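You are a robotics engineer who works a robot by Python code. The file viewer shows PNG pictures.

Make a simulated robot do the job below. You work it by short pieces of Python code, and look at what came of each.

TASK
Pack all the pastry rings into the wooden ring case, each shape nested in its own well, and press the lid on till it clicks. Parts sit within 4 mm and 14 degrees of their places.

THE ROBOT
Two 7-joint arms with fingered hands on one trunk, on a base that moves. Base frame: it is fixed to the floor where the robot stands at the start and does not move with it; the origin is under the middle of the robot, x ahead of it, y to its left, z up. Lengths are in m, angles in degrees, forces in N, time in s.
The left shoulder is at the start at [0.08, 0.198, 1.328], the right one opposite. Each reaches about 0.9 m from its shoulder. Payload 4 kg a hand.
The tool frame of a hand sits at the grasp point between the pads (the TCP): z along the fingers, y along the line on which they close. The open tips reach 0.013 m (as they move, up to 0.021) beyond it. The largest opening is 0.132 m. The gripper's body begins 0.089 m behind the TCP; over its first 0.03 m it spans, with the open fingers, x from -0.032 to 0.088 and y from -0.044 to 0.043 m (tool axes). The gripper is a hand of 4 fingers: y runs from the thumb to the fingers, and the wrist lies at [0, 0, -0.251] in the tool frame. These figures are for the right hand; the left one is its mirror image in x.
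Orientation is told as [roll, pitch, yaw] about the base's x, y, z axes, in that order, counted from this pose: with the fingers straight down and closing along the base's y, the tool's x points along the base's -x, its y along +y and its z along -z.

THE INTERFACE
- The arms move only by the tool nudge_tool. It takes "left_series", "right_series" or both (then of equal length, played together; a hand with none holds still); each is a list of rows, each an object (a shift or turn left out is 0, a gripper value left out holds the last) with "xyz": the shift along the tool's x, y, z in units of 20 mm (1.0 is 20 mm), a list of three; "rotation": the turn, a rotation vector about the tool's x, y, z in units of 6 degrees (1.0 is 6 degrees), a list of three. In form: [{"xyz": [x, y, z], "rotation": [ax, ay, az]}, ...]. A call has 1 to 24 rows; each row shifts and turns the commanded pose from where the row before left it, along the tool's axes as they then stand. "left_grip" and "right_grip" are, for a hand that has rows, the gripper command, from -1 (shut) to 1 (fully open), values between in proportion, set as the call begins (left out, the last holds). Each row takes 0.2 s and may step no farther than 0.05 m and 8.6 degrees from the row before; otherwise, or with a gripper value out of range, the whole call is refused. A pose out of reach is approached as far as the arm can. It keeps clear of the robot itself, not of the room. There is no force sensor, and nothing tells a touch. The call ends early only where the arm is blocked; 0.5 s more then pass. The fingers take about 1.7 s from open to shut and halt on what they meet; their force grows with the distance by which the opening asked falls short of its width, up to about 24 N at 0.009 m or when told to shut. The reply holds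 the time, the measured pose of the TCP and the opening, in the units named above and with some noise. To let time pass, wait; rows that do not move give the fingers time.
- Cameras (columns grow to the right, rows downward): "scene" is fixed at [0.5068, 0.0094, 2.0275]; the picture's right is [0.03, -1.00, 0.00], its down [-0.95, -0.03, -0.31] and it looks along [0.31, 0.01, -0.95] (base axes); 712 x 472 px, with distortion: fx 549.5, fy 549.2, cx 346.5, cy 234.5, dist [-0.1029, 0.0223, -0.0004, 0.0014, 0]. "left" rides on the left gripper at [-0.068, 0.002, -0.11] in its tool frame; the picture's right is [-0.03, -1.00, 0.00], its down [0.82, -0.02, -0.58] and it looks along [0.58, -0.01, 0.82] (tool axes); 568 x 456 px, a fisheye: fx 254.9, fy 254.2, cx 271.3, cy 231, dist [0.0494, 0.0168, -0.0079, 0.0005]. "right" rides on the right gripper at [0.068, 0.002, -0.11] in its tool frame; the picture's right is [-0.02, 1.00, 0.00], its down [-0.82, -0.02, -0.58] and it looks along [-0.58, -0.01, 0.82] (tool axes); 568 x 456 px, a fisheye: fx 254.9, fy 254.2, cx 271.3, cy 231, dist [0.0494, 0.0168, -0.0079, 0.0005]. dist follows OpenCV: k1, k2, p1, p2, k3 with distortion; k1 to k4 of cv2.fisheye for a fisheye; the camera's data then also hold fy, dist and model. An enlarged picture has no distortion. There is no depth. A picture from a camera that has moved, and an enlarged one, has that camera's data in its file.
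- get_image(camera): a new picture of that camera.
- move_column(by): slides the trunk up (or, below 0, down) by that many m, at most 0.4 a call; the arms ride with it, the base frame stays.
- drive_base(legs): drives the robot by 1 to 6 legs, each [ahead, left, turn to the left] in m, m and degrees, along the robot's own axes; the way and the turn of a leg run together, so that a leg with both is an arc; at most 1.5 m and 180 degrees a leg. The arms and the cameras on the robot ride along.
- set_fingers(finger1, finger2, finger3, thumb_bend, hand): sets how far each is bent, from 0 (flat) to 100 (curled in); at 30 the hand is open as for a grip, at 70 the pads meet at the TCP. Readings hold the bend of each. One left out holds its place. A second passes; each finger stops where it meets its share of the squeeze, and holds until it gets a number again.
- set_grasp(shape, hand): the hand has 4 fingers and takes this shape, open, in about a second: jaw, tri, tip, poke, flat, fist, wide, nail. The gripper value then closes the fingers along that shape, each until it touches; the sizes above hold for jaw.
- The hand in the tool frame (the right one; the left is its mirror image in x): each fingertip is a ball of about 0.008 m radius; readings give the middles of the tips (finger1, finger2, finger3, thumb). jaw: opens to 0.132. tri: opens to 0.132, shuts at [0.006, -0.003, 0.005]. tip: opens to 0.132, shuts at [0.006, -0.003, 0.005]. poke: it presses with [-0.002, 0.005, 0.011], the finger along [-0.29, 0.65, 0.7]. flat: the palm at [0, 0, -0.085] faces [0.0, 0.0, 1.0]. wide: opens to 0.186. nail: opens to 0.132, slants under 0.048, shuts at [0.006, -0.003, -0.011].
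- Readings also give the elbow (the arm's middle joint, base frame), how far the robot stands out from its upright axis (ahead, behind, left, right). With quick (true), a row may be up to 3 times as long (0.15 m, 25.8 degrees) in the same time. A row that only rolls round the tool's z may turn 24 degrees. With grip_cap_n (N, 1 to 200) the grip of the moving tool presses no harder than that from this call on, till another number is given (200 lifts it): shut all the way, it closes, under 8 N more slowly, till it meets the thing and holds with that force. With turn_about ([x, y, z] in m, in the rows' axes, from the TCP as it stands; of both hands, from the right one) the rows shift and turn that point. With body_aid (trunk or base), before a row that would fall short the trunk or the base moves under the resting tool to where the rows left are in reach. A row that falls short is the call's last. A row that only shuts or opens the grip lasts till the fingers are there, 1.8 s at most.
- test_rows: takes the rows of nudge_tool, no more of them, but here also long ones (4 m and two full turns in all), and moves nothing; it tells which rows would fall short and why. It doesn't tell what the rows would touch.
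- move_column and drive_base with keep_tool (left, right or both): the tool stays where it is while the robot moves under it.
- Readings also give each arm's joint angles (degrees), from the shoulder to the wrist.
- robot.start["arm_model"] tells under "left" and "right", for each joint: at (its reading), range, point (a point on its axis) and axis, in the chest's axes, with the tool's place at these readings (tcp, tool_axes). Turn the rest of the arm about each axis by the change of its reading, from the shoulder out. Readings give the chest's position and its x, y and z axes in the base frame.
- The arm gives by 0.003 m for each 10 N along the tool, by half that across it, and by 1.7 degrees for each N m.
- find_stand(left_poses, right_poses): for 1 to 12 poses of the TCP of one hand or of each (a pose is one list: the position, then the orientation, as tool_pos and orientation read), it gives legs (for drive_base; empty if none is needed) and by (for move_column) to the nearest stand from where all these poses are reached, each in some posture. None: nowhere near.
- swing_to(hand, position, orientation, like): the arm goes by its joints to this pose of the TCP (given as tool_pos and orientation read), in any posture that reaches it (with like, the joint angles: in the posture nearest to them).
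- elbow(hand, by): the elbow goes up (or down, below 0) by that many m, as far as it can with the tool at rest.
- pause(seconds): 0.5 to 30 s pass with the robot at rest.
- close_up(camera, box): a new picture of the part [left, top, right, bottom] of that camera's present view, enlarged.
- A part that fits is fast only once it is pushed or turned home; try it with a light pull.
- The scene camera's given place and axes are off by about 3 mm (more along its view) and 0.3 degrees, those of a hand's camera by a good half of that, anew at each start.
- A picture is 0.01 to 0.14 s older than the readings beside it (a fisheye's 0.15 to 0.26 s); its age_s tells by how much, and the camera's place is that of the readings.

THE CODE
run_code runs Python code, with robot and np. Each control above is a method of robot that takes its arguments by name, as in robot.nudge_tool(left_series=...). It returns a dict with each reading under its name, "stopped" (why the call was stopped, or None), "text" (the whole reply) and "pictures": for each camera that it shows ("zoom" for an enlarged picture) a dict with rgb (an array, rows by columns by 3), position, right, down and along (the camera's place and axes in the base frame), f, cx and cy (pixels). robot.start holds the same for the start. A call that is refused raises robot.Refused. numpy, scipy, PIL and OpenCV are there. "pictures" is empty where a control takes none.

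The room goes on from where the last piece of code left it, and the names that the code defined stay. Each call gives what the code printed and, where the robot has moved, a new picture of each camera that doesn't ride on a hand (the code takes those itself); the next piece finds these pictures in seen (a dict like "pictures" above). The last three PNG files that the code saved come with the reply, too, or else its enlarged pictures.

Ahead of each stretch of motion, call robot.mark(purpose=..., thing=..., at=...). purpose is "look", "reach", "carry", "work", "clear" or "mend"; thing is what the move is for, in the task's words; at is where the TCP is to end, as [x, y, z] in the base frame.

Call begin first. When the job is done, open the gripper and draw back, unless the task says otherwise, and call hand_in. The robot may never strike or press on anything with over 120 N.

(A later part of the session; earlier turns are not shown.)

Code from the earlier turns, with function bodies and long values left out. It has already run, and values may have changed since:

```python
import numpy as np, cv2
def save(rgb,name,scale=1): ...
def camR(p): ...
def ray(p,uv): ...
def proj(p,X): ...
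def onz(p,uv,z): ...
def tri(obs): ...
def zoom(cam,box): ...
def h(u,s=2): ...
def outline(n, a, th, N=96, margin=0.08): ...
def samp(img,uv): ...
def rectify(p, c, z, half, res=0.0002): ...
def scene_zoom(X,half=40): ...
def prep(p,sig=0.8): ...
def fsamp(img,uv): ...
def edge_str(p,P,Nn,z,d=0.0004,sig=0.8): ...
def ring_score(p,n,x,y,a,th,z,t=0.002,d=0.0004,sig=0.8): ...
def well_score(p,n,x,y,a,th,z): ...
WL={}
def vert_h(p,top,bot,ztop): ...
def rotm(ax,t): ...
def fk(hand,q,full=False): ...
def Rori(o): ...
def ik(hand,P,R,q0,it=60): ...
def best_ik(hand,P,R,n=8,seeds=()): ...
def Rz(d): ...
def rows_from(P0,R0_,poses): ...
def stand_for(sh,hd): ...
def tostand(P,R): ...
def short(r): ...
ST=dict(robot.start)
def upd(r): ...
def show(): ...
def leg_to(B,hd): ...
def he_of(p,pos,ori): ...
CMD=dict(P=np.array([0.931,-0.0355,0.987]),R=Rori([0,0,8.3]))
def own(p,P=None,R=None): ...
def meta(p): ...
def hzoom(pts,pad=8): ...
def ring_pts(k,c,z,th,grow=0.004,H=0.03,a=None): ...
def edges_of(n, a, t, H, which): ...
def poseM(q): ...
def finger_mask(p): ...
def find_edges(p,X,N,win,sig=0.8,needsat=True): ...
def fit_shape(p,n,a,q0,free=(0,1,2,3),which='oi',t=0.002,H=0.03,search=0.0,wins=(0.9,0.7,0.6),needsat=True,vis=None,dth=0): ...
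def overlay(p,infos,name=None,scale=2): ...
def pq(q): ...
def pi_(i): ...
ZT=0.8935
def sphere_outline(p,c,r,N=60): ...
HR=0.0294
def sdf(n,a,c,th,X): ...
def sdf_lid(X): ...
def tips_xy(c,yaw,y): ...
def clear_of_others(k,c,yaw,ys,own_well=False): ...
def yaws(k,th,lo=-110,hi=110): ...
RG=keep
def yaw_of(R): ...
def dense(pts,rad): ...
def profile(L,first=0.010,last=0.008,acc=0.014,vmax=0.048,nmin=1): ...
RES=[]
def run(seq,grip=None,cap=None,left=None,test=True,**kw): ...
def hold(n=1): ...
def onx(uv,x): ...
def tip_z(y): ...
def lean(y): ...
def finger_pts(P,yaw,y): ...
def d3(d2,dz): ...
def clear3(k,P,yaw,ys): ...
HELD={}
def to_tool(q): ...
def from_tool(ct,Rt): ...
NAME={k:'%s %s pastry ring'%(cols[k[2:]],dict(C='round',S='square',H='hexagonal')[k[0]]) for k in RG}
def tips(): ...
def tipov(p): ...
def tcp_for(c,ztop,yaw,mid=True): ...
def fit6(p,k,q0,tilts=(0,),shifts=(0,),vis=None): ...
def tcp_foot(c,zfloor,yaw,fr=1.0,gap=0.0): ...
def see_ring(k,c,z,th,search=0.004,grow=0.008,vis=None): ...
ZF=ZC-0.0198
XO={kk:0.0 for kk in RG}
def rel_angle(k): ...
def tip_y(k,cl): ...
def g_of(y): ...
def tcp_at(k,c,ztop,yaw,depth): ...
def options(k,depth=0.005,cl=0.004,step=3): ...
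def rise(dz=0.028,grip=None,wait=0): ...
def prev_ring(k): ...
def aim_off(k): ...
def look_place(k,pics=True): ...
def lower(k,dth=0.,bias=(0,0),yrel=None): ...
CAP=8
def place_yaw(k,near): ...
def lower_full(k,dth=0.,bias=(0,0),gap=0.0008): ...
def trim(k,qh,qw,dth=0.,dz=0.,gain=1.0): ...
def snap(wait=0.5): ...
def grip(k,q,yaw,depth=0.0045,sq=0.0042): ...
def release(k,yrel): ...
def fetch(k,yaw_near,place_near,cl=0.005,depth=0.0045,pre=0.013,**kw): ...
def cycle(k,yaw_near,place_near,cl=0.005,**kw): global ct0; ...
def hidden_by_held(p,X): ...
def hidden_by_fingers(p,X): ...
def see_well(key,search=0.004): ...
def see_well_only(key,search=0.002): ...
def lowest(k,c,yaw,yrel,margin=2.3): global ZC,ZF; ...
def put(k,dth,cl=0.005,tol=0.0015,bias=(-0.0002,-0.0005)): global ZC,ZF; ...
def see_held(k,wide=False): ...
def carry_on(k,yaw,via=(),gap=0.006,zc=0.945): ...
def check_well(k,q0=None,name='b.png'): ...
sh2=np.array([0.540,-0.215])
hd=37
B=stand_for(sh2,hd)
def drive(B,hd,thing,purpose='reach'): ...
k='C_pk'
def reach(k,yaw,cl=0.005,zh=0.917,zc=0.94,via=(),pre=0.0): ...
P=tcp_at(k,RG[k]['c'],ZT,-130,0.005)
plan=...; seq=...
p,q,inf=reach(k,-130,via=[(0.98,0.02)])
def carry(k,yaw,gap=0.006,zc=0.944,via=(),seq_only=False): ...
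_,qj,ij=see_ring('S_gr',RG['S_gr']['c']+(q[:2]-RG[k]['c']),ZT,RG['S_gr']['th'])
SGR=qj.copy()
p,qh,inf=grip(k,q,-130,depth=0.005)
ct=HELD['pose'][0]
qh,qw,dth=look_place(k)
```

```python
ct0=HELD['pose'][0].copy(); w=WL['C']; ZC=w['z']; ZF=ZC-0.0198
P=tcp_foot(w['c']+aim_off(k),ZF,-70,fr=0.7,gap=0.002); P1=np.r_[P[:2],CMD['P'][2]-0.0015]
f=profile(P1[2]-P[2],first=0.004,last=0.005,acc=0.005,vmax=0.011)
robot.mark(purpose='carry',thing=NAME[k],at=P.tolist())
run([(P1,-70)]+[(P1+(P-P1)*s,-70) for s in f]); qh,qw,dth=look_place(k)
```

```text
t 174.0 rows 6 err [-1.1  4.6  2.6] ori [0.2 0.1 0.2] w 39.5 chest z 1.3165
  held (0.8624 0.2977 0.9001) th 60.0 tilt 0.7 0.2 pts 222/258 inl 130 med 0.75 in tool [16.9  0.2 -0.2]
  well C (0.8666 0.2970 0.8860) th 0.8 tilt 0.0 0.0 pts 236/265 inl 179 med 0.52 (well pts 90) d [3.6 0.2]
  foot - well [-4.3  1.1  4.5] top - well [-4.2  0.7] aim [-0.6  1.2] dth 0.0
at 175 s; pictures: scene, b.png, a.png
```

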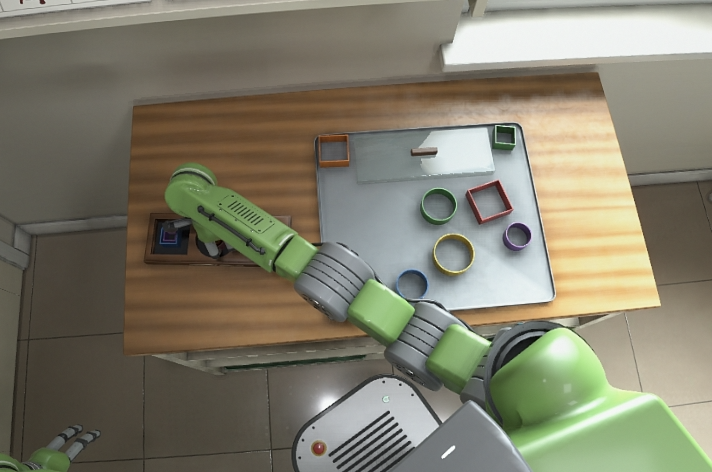

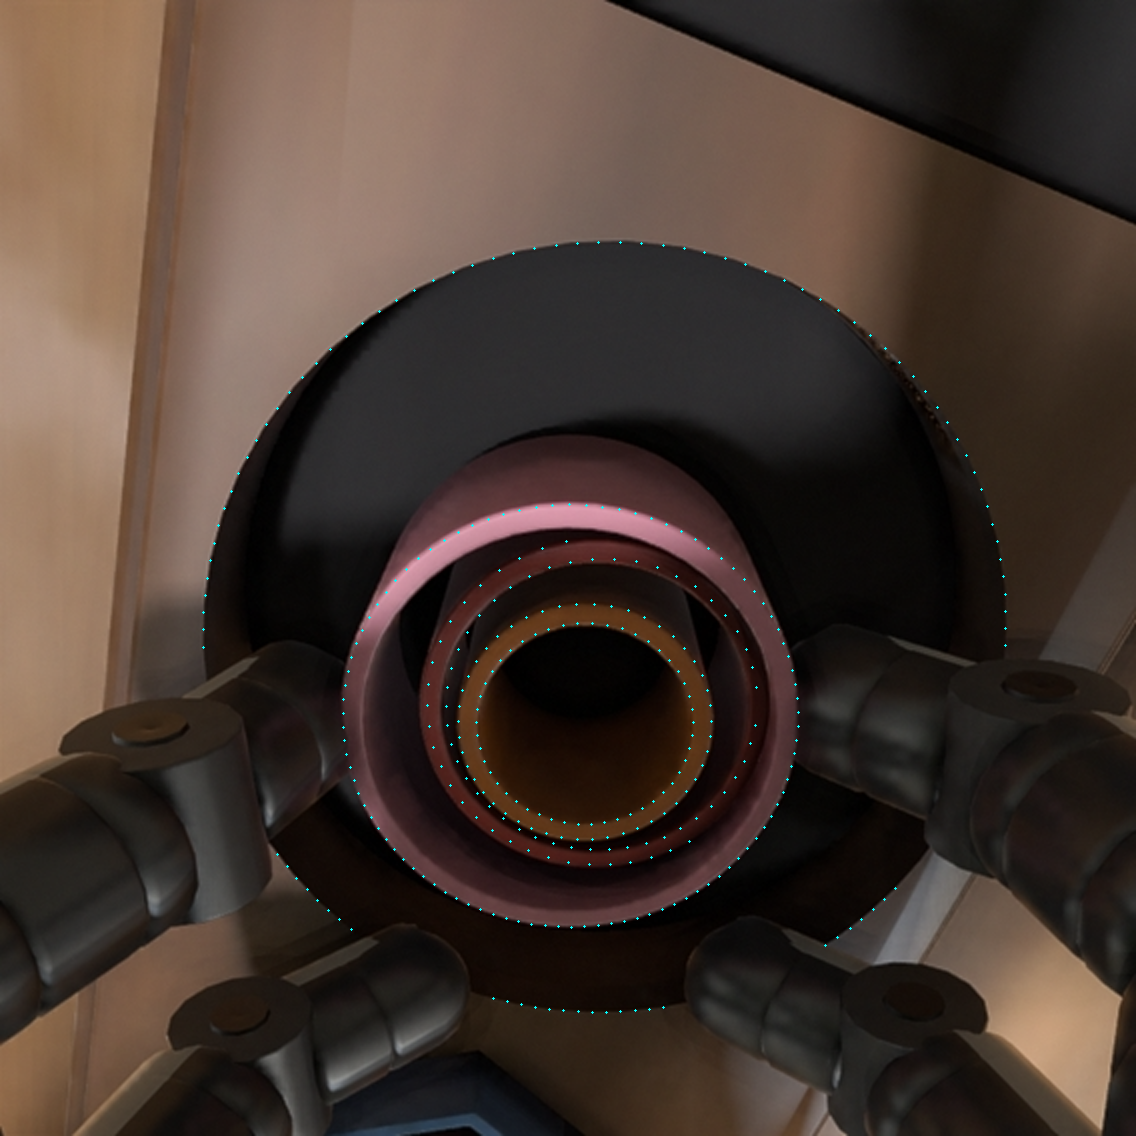

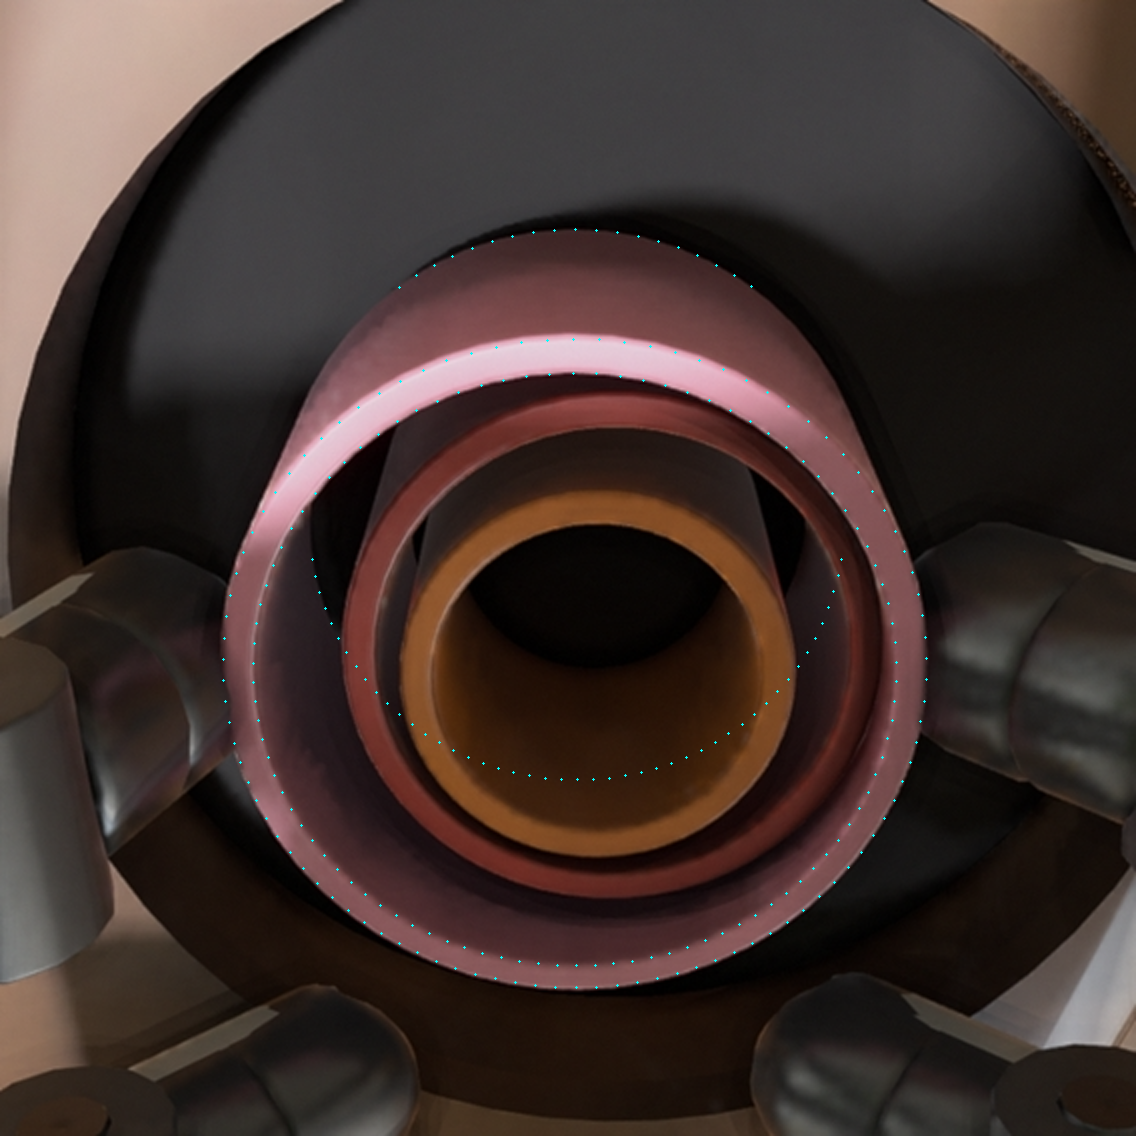

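```python
P=CMD['P']+[0.0046,-0.0016,-0.002]
run([(CMD['P']+(P-CMD['P'])*0.5,-70),(P,-70)]); qh,qw,dth=look_place(k)
def inner(key):
    pw,qw,iw=see_well(key); infs=[]
    for j,r in RG.items():
        if r['at']=='well' and j[0]==key:
            q,inf=fit_shape(pw,r['n'],r['a'],[*(qw[:2]+r['off']),qw[2]+0.0094,qw[3]+r.get('dth',0)],free=(0,1,3),H=HR,search=0.0015,vis=lambda X:~hidden_by_held(pw,X)); infs.append(inf)
            r['off']=q[:2]-qw[:2]; print('   ',j,(r['off']*1e3).round(1),pi_(inf))
    overlay(pw,infs,'b.png')
inner('C')
```

```text
t 175.4 rows 2 err [-0.2  5.8  3.2] ori [0.2 0.1 0.2] w 40.9 chest z 1.3151
  held (0.8671 0.2962 0.8981) th 60.0 tilt 0.7 -0.0 pts 219/259 inl 131 med 0.82 in tool [16.9  0.3 -0.1]
  well C (0.8656 0.2980 0.8856) th 0.8 tilt 0.0 0.0 pts 214/252 inl 177 med 0.43 (well pts 91) d [-1.  1.]
  foot - well [ 1.5 -1.5  2.9] top - well [ 1.5 -1.8] aim [-0.6  1.2] dth 0.0
  well C (0.8656 0.2980 0.8856) th 0.8 tilt 0.0 0.0 pts 224/252 inl 176 med 0.38 (well pts 92) d [-0.  0.]
    C_or [-2.4  0.2] pts 191/192 inl 177 med 0.52
    C_rd [-0.4  0.3] pts 158/159 inl 130 med 0.33
at 176 s; pictures: scene, a.png, b.png
```

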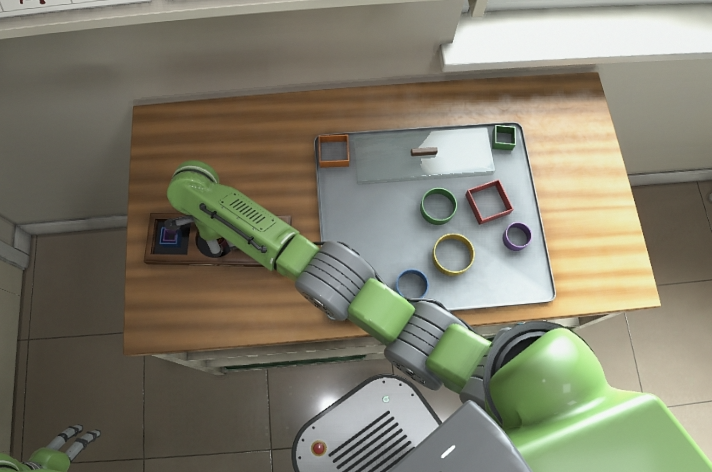

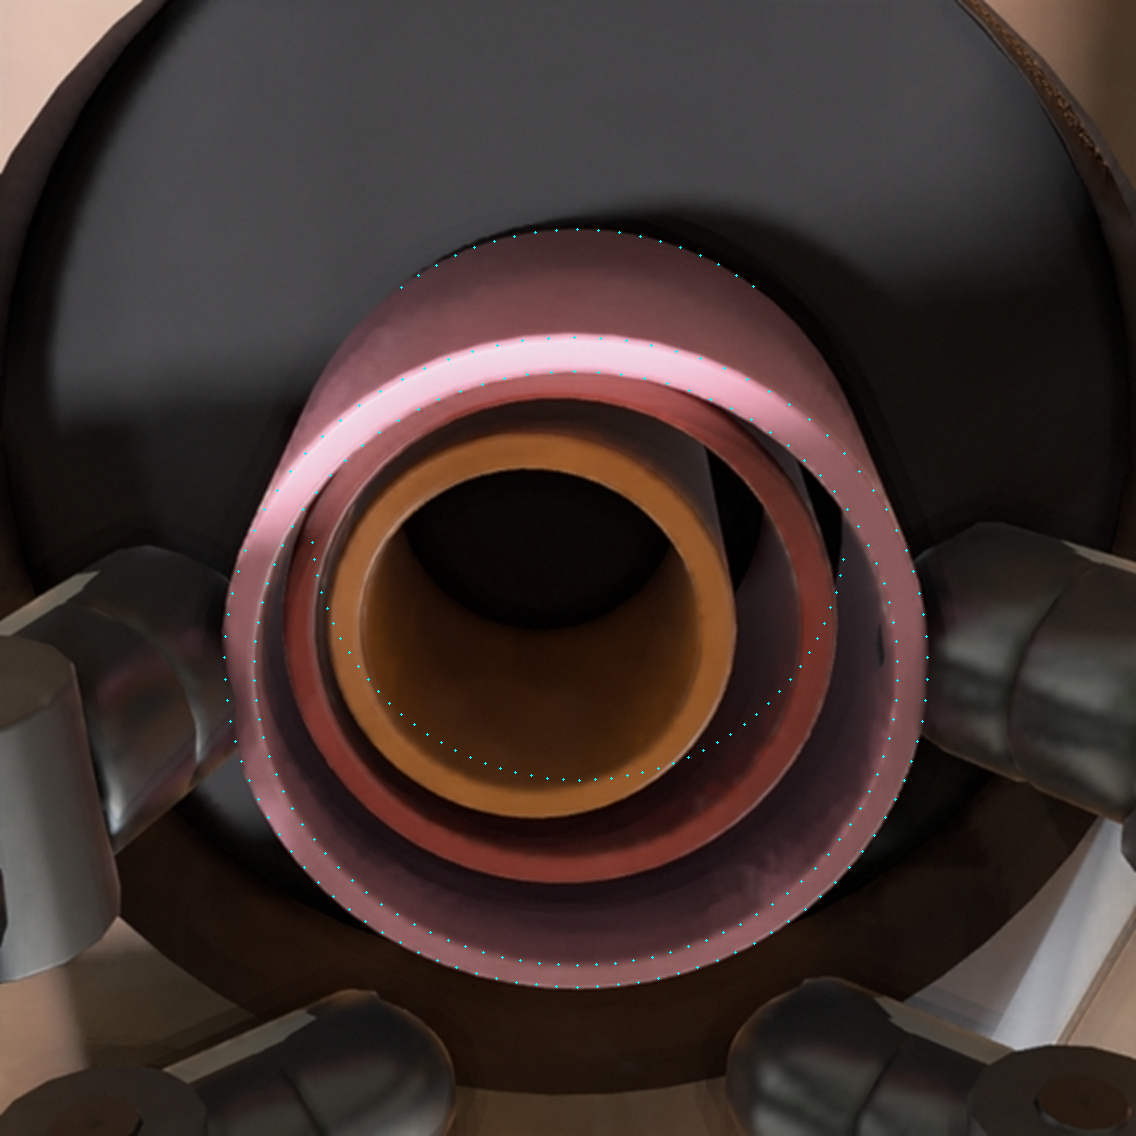

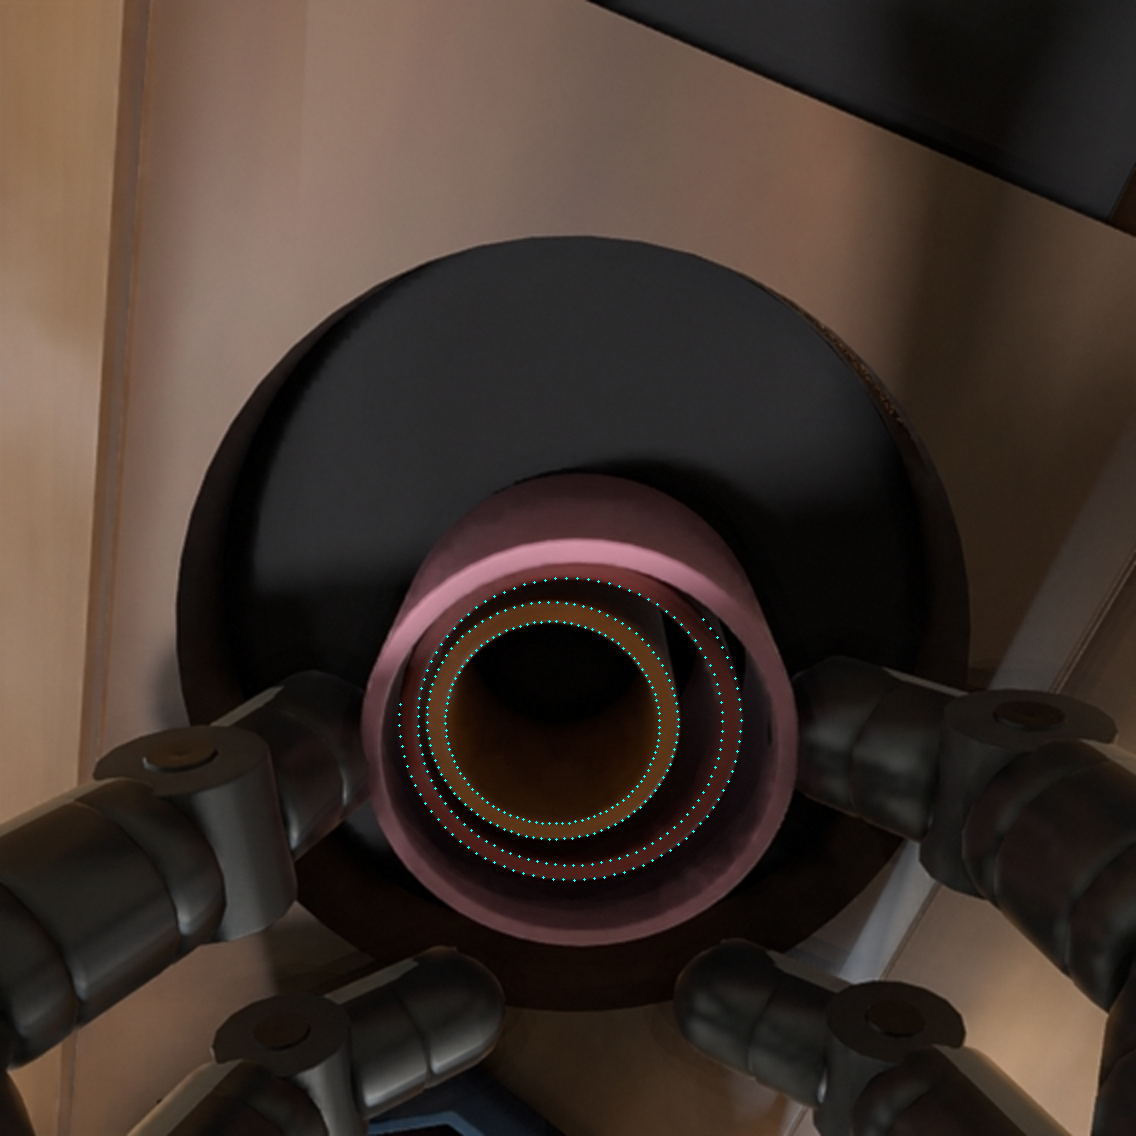

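```python
run([(CMD['P']+[-0.0013,0.0013,0],-70)]); qh,qw,dth=look_place(k,pics=False); tips()
assert np.linalg.norm(qh[:2]-qw[:2])<0.0022
robot.mark(purpose='clear',thing=NAME[k],at=CMD['P'].tolist())
upd(robot.set_fingers(thumb_bend=53,finger1=53,hand='right')); tips(); snap()
check_well(k,from_tool(*HELD['pose']))
```

```text
t 176.7 rows 1 err [1.6 4.  3.4] ori [0.2 0.  0.2] w 38.7 chest z 1.3153
  held (0.8656 0.2974 0.8980) th 60.0 tilt 0.6 0.8 pts 217/258 inl 130 med 0.73 in tool [17.   0.2 -0. ]
  well C (0.8652 0.2977 0.8857) th 0.8 tilt 0.0 0.0 pts 281/288 inl 255 med 0.34 (well pts 94) d [-0.3 -0.3]
  foot - well [-0.1  0.1  2.7] top - well [ 0.4 -0.2] aim [-0.2  0.1] dth 0.0
  tips [[18.4, 30.3, 6.4], [-18.6, 20.7, 3.7], [-18.2, -21.7, 4.5], [18.5, -29.5, 4.1]] [57.0, 62.0, 62.0, 57.0] 177.2
  tips [[17.8, 34.8, 5.6], [-18.1, 22.2, 4.1], [-18.7, -21.2, 4.5], [17.1, -34.9, 4.8]] [53.0, 62.0, 62.0, 54.0] 178.1
  well C (0.8653 0.2975 0.8855) th 0.8 tilt 0.0 0.0 pts 285/291 inl 264 med 0.40 (well pts 96) d [ 0.1 -0.1]
    C_or off [-2.4  0.3] above case 9.7 dth 0.0 pts 191/192 inl 168 med 0.48
    C_rd off [-0.4  0.3] above case 9.5 dth 0.0 pts 190/192 inl 171 med 0.46
    C_pk off [-0.5  0.6] above case 9.5 dth 0.0 pts 188/192 inl 175 med 0.49
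    seated offs {'C_pk': [-0.5, 0.5], 'C_or': [-2.4, 0.2], 'C_rd': [-0.4, 0.2]}
at 179 s; pictures: scene, b.png
```

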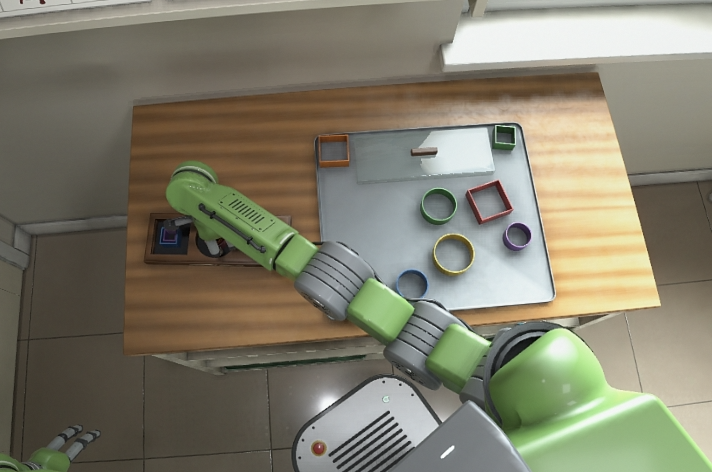

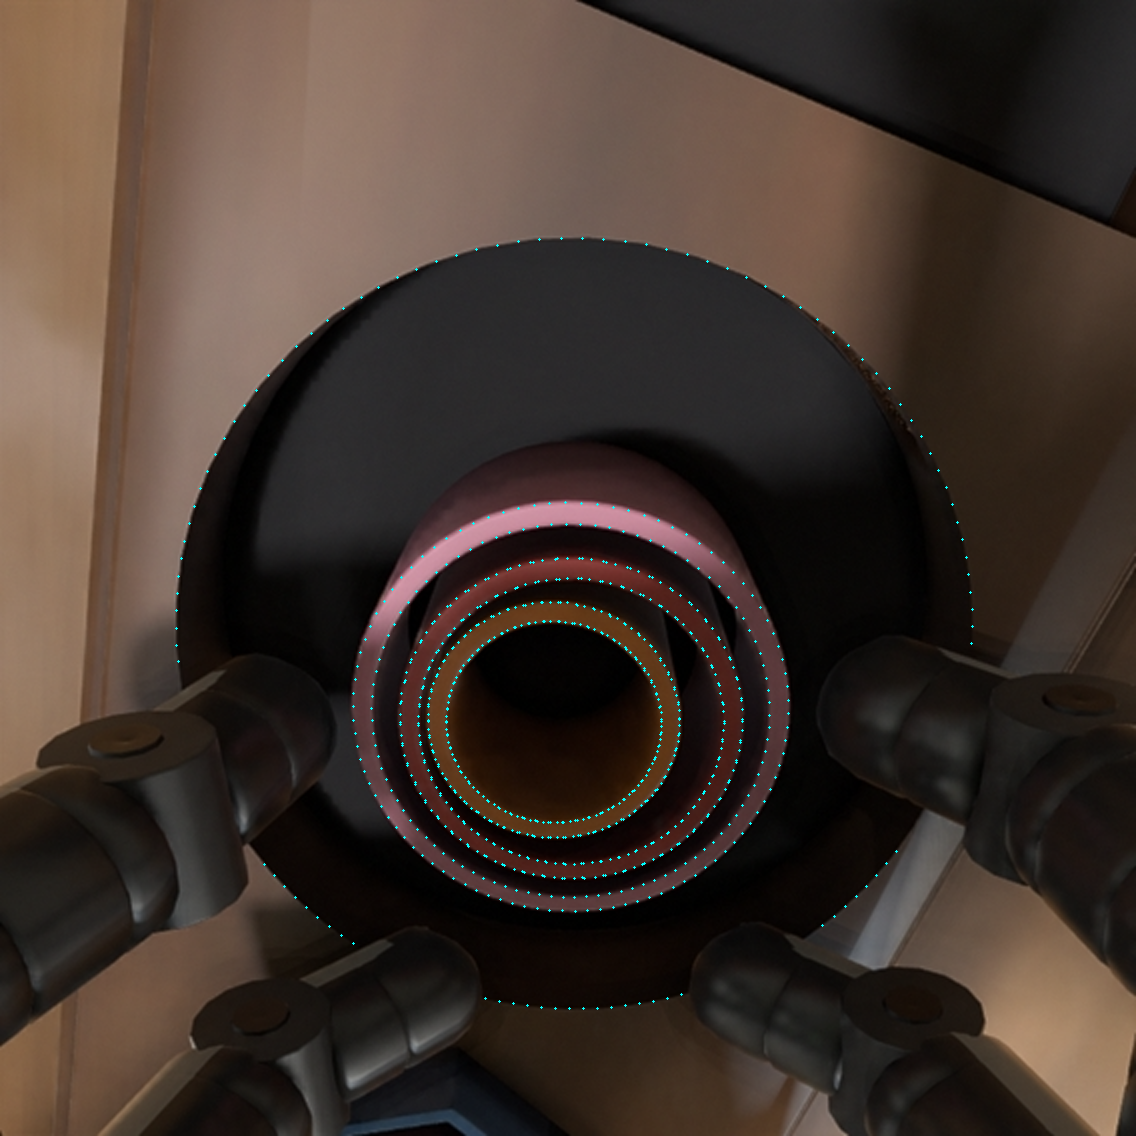

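```python
rise(0.018)
k='S_gr'; options(k); keepc=RG[k]['c'].copy(); RG[k]['c']=SGR[:2].copy(); RG[k]['th']=SGR[3]
fetch(k,-93,None,cl=0.004,depth=0.0045,pre=0); save(robot.get_image(camera='right')['pictures']['right']['rgb'],'b.png',2)
```

```text
t 179.6 rows 3 err [0.2 3.3 2.8] ori [0.2 0.1 0.2] w 56.5 chest z 1.3153
S_gr xo 0.0 y contact 31.3 open 35.3 [(-93, 5.9, 'lid'), (-3, -6.9, 'lid'), (87, 5.9, 'lid')]
  t 184.5 rows 19 err [2.6 5.8 0.5] ori [ 0.  -0.1  0.2] w 54.3 chest z 1.3155
  ring S_gr (1.1342 -0.3532 0.8922) th -3.5 tilt 0.0 0.0 pts 192/192 inl 156 med 0.22 d [ 1.8 -3.5]
  clearance (np.float64(11.5), 'lid')
  t 186.2 rows 4 err [3.5 6.6 1.8] ori [0.  0.  0.3] w 54.3 chest z 1.3183
  t 187.5 rows 1 err [3.  6.4 1.4] ori [0.  0.  0.3] w 43.7 chest z 1.3183
  tips [[18.3, 30.6, 5.2], [-18.1, 30.0, 4.8], [-18.4, -28.8, 4.7], [18.1, -28.6, 5.4]] [57.0, 57.0, 57.0, 57.0] 187.5
  want y 31.3
  held (1.1351 -0.3532 0.8934) th -3.9 tilt 0.2 0.2 pts 266/274 inl 234 med 0.42 in tool [ 0.   0.9 -0.6]
at 188 s; pictures: scene, c.png, b.png
```

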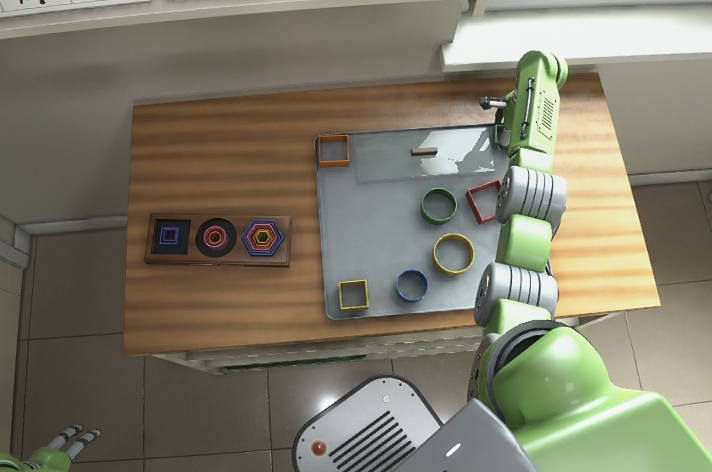

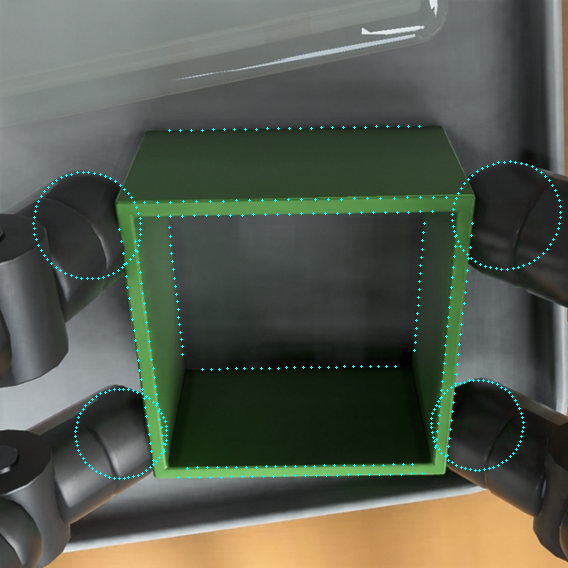

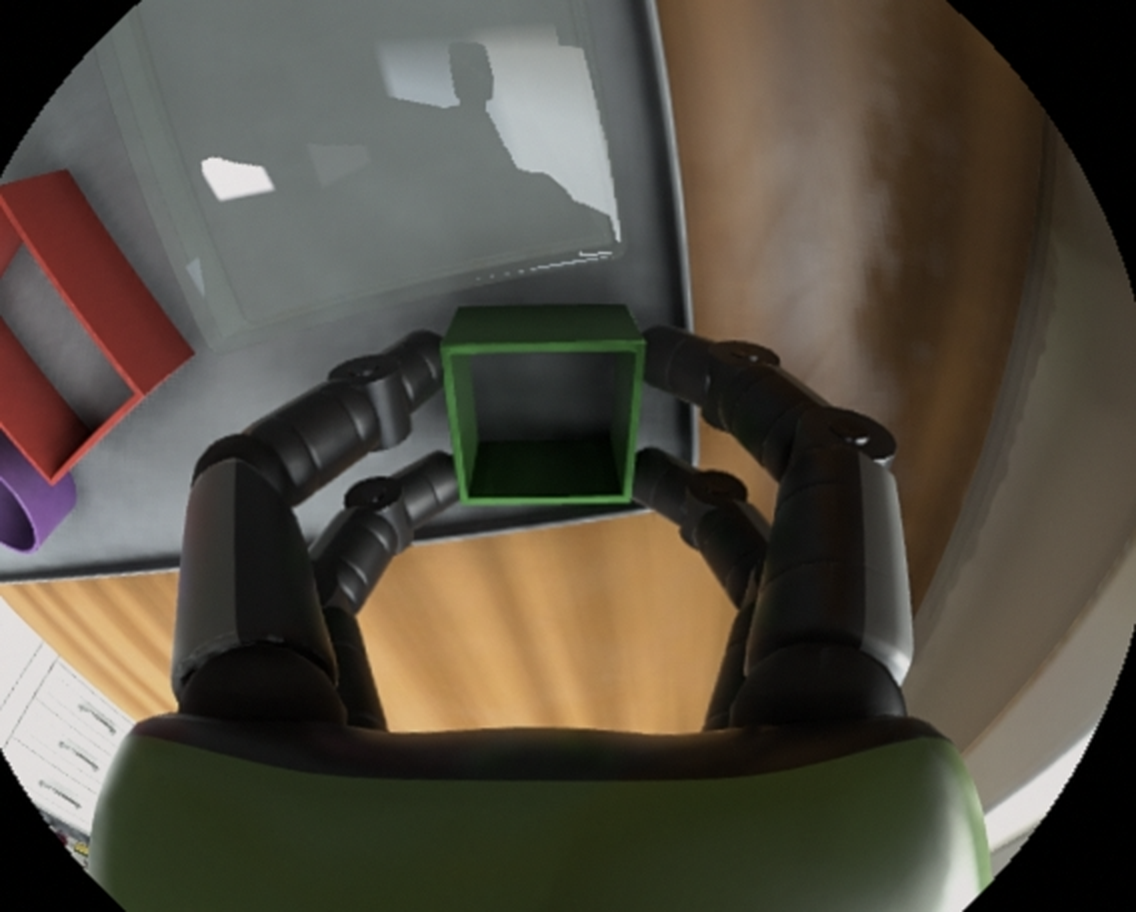

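```python
zc=0.946; Pm=np.array([0.93,0.10,zc])
seq=plan([np.r_[CMD['P'][:2],zc],Pm],-35,rad=[(zc-CMD['P'][2]-0.033,0.03)],first=0.008,acc=0.011,last=0.01)
robot.mark(purpose='carry',thing=NAME[k],at=[0.866,0.40,0.90])
run(seq); RG[k]['at']='hand'; show()
def drive_keep(B,hd):
    leg=leg_to(B,hd); print('  leg',leg); p0=np.array(ST['right_tool_pos']); o0=np.array(ST['right_orientation'])
    r=upd(robot.drive_base(legs=[leg],keep_tool='right')); x1,y1,h1=ST['robot x, y, heading']
    print('  base',ST['robot x, y, heading'],'tool moved',((np.array(ST['right_tool_pos'])-p0)*1e3).round(1),np.array(ST['right_orientation'])-o0,'err',((np.array(ST['right_tool_pos'])-CMD['P'])*1e3).round(1))
    print('  shoulder',(np.array([x1,y1])+(Rz(h1)@[0.077,-0.198,0])[:2]).round(3)); show(); return r
r=drive_keep(stand_for((0.427,0.003),8),8)
```

```text
t 192.0 rows 16 err [0.5 4.1 1.2] ori [0.3 0.  0.3] w 43.7 chest z 1.3191
t 192.0 tcp [0.9305, 0.1041, 0.9472] [0.3, 0.0, -34.7] w 0.0437 chest [0.3638, -0.1012, 1.3191] q [-2.2, 8.0, 85.2, 4.2, 40.9, -119.8, 24.7]
  leg [0.075, 0.286, -28.7]
  base [0.3164, 0.1925, 9.1] tool moved [-2.4  8.   0.2] [-0.1 -0.3  0.2] err [-1.9 12.1  1.4]
  shoulder [0.424 0.009]
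t 198.5 tcp [0.9281, 0.1121, 0.9474] [0.2, -0.3, -34.5] w 0.0438 chest [0.3188, 0.1908, 1.3183] q [-3.0, 11.6, 78.8, 8.2, 41.7, -121.4, -2.1]
at 198 s; pictures: scene
```

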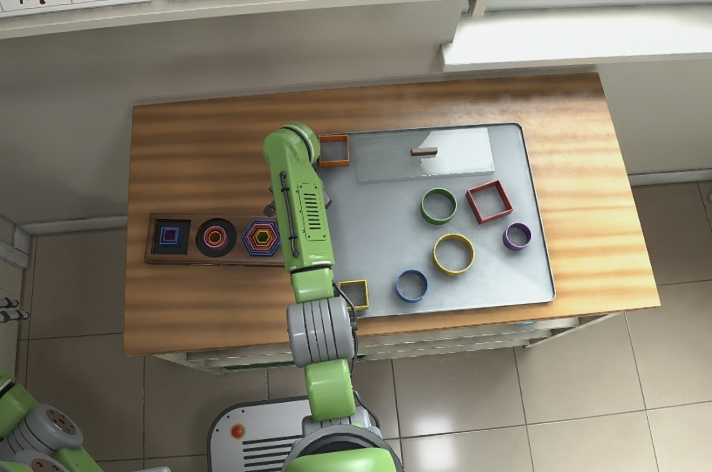

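```python
CMD['P']=np.array(ST['right_tool_pos'])-[0.0003,0.003,0.0007]; CMD['yaw']=-34.7; CMD['R']=Rori([0.1,-0.2,-34.7]); ZC=0.8873; ZF=ZC-0.0198
carry_on(k,place_yaw(k,0)); 
def look_place(k,pics=True,search=0.004):
    snap(); p,qh,inf=see_held(k); pw,qw,iw=see_well(k[0],search); WL[k[0]]['c']=qw[:2].copy(); WL[k[0]]['z']=qw[2]
    if WL[k[0]]['n']: WL[k[0]]['th']=qw[3]
    R_,c_=poseM(qh); f=(c_-R_[:,2]*HR-qw[:3]+[0,0,0.0198])*1e3; n=RG[k]['n']
    dth=((np.degrees(qh[3]-qw[3])+180/n)%(360/n)-180/n) if n else 0.
    print('  foot - well',f.round(1),'top - well',((qh[:2]-qw[:2])*1e3).round(1),'aim',(aim_off(k)*1e3).round(1),'dth %.1f'%dth)
    if pics: overlay(pw,[iw,proj(pw,np.c_[outline(n,RG[k]['a'],qh[3])[0]+qh[:2],np.full(96,qh[2])])],'b.png'); overlay(p,[inf],'a.png',scale=1)
    return qh,qw,dth
qh,qw,dth=look_place(k,search=0.008); show()
```

```text
t 201.0 rows 11 err [-2.1  5.1  2.1] ori [0.1 0.1 0.5] w 43.8 chest z 1.3171
  tips [[18.3, 30.6, 5.2], [-17.7, 29.4, 4.3], [-18.4, -28.8, 4.7], [18.1, -28.6, 5.4]] [57.0, 57.0, 57.0, 57.0] 201.0
  held (0.8660 0.3990 0.9322) th 90.3 tilt -0.1 0.1 pts 255/274 inl 200 med 0.35 in tool [-0.1  0.5 -0.4]
  well S (0.8668 0.3989 0.8864) th 0.3 tilt 0.0 0.0 pts 170/196 inl 148 med 0.32 (well pts 77) d [0.7 0.1]
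  foot - well [-0.8  0.1 36.2] top - well [-0.7  0.1] aim [-0.3  0.5] dth -0.0
t 201.5 tcp [0.8638, 0.4037, 0.9338] [0.1, 0.1, 1.4] w 0.0438 chest [0.3202, 0.1926, 1.3171] q [-33.2, 41.1, 44.6, 5.7, 36.2, -111.1, -13.2]
at 202 s; pictures: scene, b.png, a.png
```

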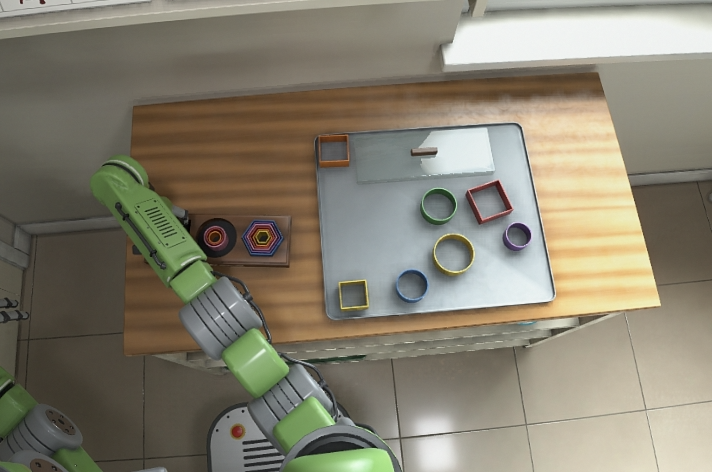

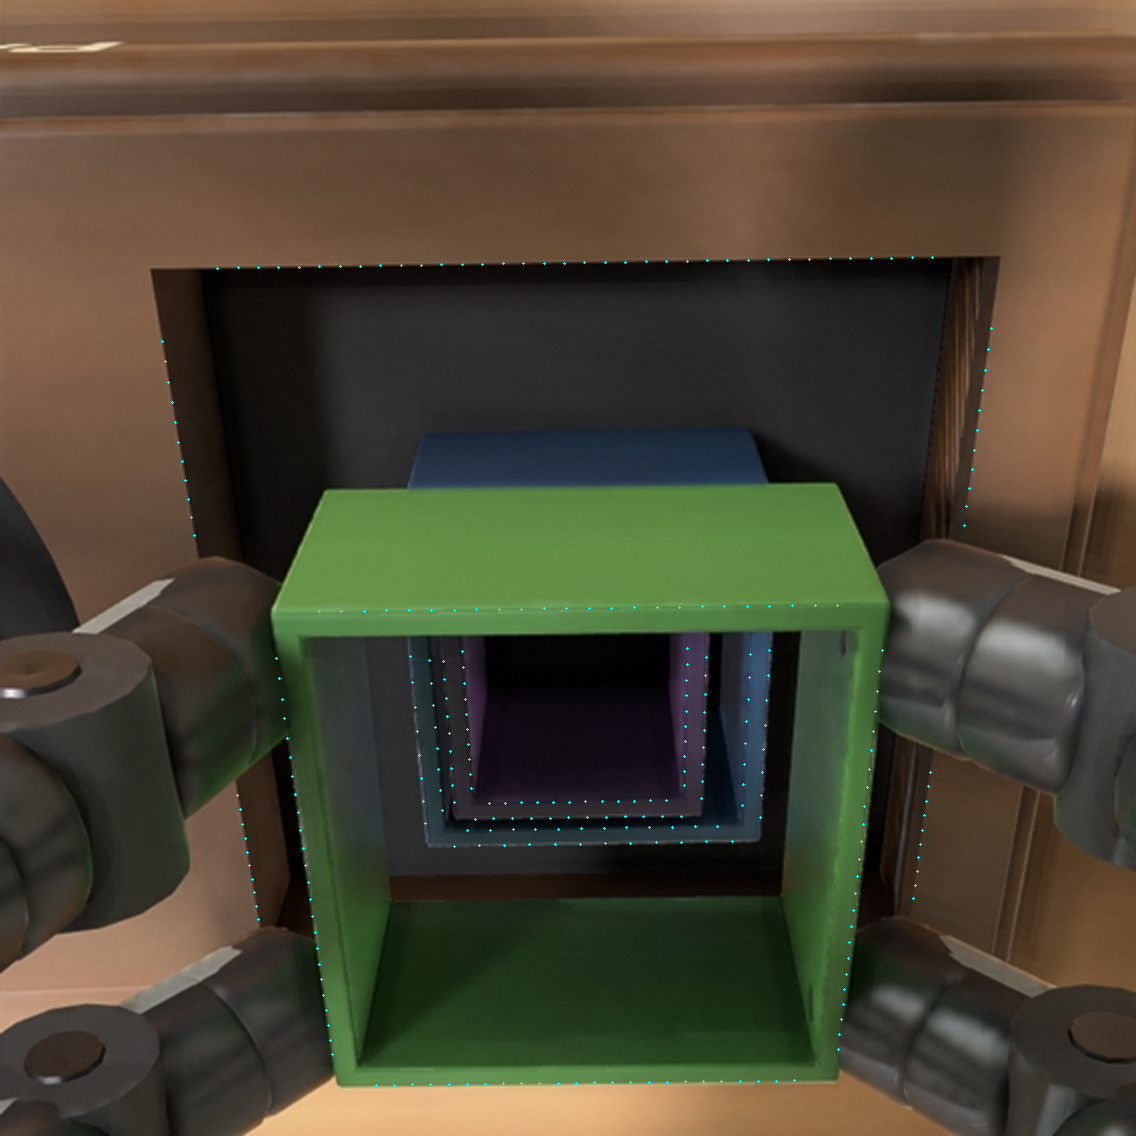

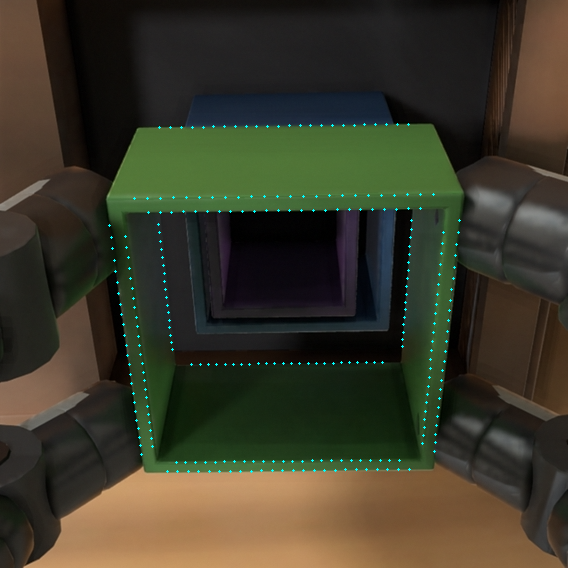

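```python
ct0=HELD['pose'][0].copy(); put(k,dth,cl=0.004,bias=(0,-0.0003))
for j in ('C_pu','C_bl','C_gr','C_ye','S_ye'): options(j)
```

```text
move [  0.5   0.1 -32. ] drop 4.2 (np.float64(2.4), 'case')
  t 202.8 rows 5 err [-3.3  4.2  1.9] ori [0.1 0.1 0.5] w 43.8 chest z 1.3152
  held (0.8663 0.3988 0.9008) th 90.5 tilt 0.7 0.7 pts 224/272 inl 155 med 0.31 in tool [ 0.1  0.1 -1. ]
  well S (0.8667 0.3991 0.8852) th 0.4 tilt 0.0 0.0 pts 262/272 inl 249 med 0.31 (well pts 91) d [-0.1  0.2]
  foot - well [-0.7  0.   6. ] top - well [-0.3 -0.4] aim [-0.3  0.5] dth 0.2
  t 204.5 rows 1 err [-3.5  4.2  2.2] ori [0.1 0.1 0.5] w 53.5 chest z 1.3152
  tips [[17.9, 34.1, 4.7], [-17.3, 33.9, 5.3], [-18.1, -34.6, 6.1], [18.1, -34.8, 5.5]] [54.0, 54.0, 54.0, 54.0] 204.5
  well S (0.8667 0.3991 0.8853) th 0.4 tilt 0.0 0.0 pts 283/289 inl 266 med 0.39 (well pts 97) d [0. 0.]
    S_pu off [ 0.3 -0.5] above case 10.6 dth 0.1 pts 180/192 inl 141 med 0.34
    S_bl off [-0.5  1. ] above case 9.5 dth 0.3 pts 190/192 inl 171 med 0.44
numpy/_core/fromnumeric.py:3860: RuntimeWarning: Mean of empty slice.
  return _methods._mean(a, axis=axis, dtype=dtype,
numpy/_core/_methods.py:144: RuntimeWarning: invalid value encountered in scalar divide
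  ret = ret.dtype.type(ret / rcount)
    S_gr off [-0.4 -0.5] above case 9.6 dth 0.2 pts 192/192 inl 158 med 0.46
    seated offs {'S_gr': [-0.2, -0.5], 'S_pu': [1.0, -0.5], 'S_bl': [-0.4, 1.0]}
C_pu xo 0.0 y contact 31.5 open 36.0 [(-130, 18.4, 'S_rd'), (-115, 10.0, 'S_rd'), (-100, 6.8, 'S_rd'), (-85, 6.7, 'S_rd'), (-70, 9.3, 'S_rd'), (-55, 7.2, 'S_rd'), (-40, 6.5, 'S_rd'), (-25, 8.7, 'S_rd'), (-10, 13.7, 'S_rd'), (5, 21.2, 'S_rd'), (20, 30.6, 'S_rd'), (35, 27.4, 'S_rd'), (50, 18.4, 'S_rd'), (65, 10.0, 'S_rd'), (80, 6.8, 'S_rd'), (95, 6.7, 'S_rd'), (110, 9.3, 'S_rd'), (125, 7.2, 'S_rd')]
C_bl xo 0.0 y contact 37.1 open 41.5 [(-130, 17.5, 'C_ye'), (-115, 16.6, 'C_ye'), (-100, 20.9, 'C_ye'), (-85, 29.6, 'C_ye'), (-70, 40.3, 'C_ye'), (-55, 50.0, 'C_ye'), (-40, 44.9, 'S_ye'), (-25, 34.7, 'C_ye'), (-10, 24.7, 'C_ye'), (5, 18.1, 'C_ye'), (20, 16.3, 'C_ye'), (35, 20.0, 'C_ye'), (50, 17.5, 'C_ye'), (65, 16.6, 'C_ye'), (80, 20.9, 'C_ye'), (95, 29.6, 'C_ye'), (110, 40.3, 'C_ye'), (125, 50.0, 'C_ye')]
C_gr xo 0.0 y contact 42.6 open 46.9 [(-130, 14.1, 'S_rd'), (-115, 16.3, 'lid'), (-100, 12.7, 'C_ye'), (-85, 13.7, 'C_ye'), (-70, 15.5, 'C_ye'), (-55, 12.4, 'C_ye'), (-40, 15.4, 'C_ye'), (-25, 19.2, 'S_rd'), (-10, 14.7, 'S_rd'), (5, 13.7, 'S_rd'), (20, 17.1, 'S_rd'), (35, 14.0, 'S_rd'), (50, 14.1, 'S_rd'), (65, 16.3, 'lid'), (80, 12.7, 'C_ye'), (95, 13.7, 'C_ye'), (110, 15.5, 'C_ye'), (125, 12.4, 'C_ye')]
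C_ye xo 0.0 y contact 48.0 open 52.2 [(-130, 19.0, 'C_bl'), (-115, 19.2, 'C_bl'), (-100, 13.8, 'C_gr'), (-85, 14.3, 'C_gr'), (-70, 16.2, 'C_gr'), (-55, 13.2, 'C_gr'), (-40, 17.3, 'C_gr'), (-25, 27.2, 'C_gr'), (-10, 31.4, 'C_bl'), (5, 21.8, 'C_bl'), (20, 18.2, 'C_bl'), (35, 21.7, 'C_bl'), (50, 19.0, 'C_bl'), (65, 19.2, 'C_bl'), (80, 13.8, 'C_gr'), (95, 14.3, 'C_gr'), (110, 16.2, 'C_gr'), (125, 13.2, 'C_gr')]
S_ye xo 0.0 y contact 36.3 open 40.3 [(-83, 68.9, 'C_bl'), (7, 38.9, 'C_bl'), (97, 68.9, 'C_bl')]
at 205 s; pictures: scene, a.png, b.png
```

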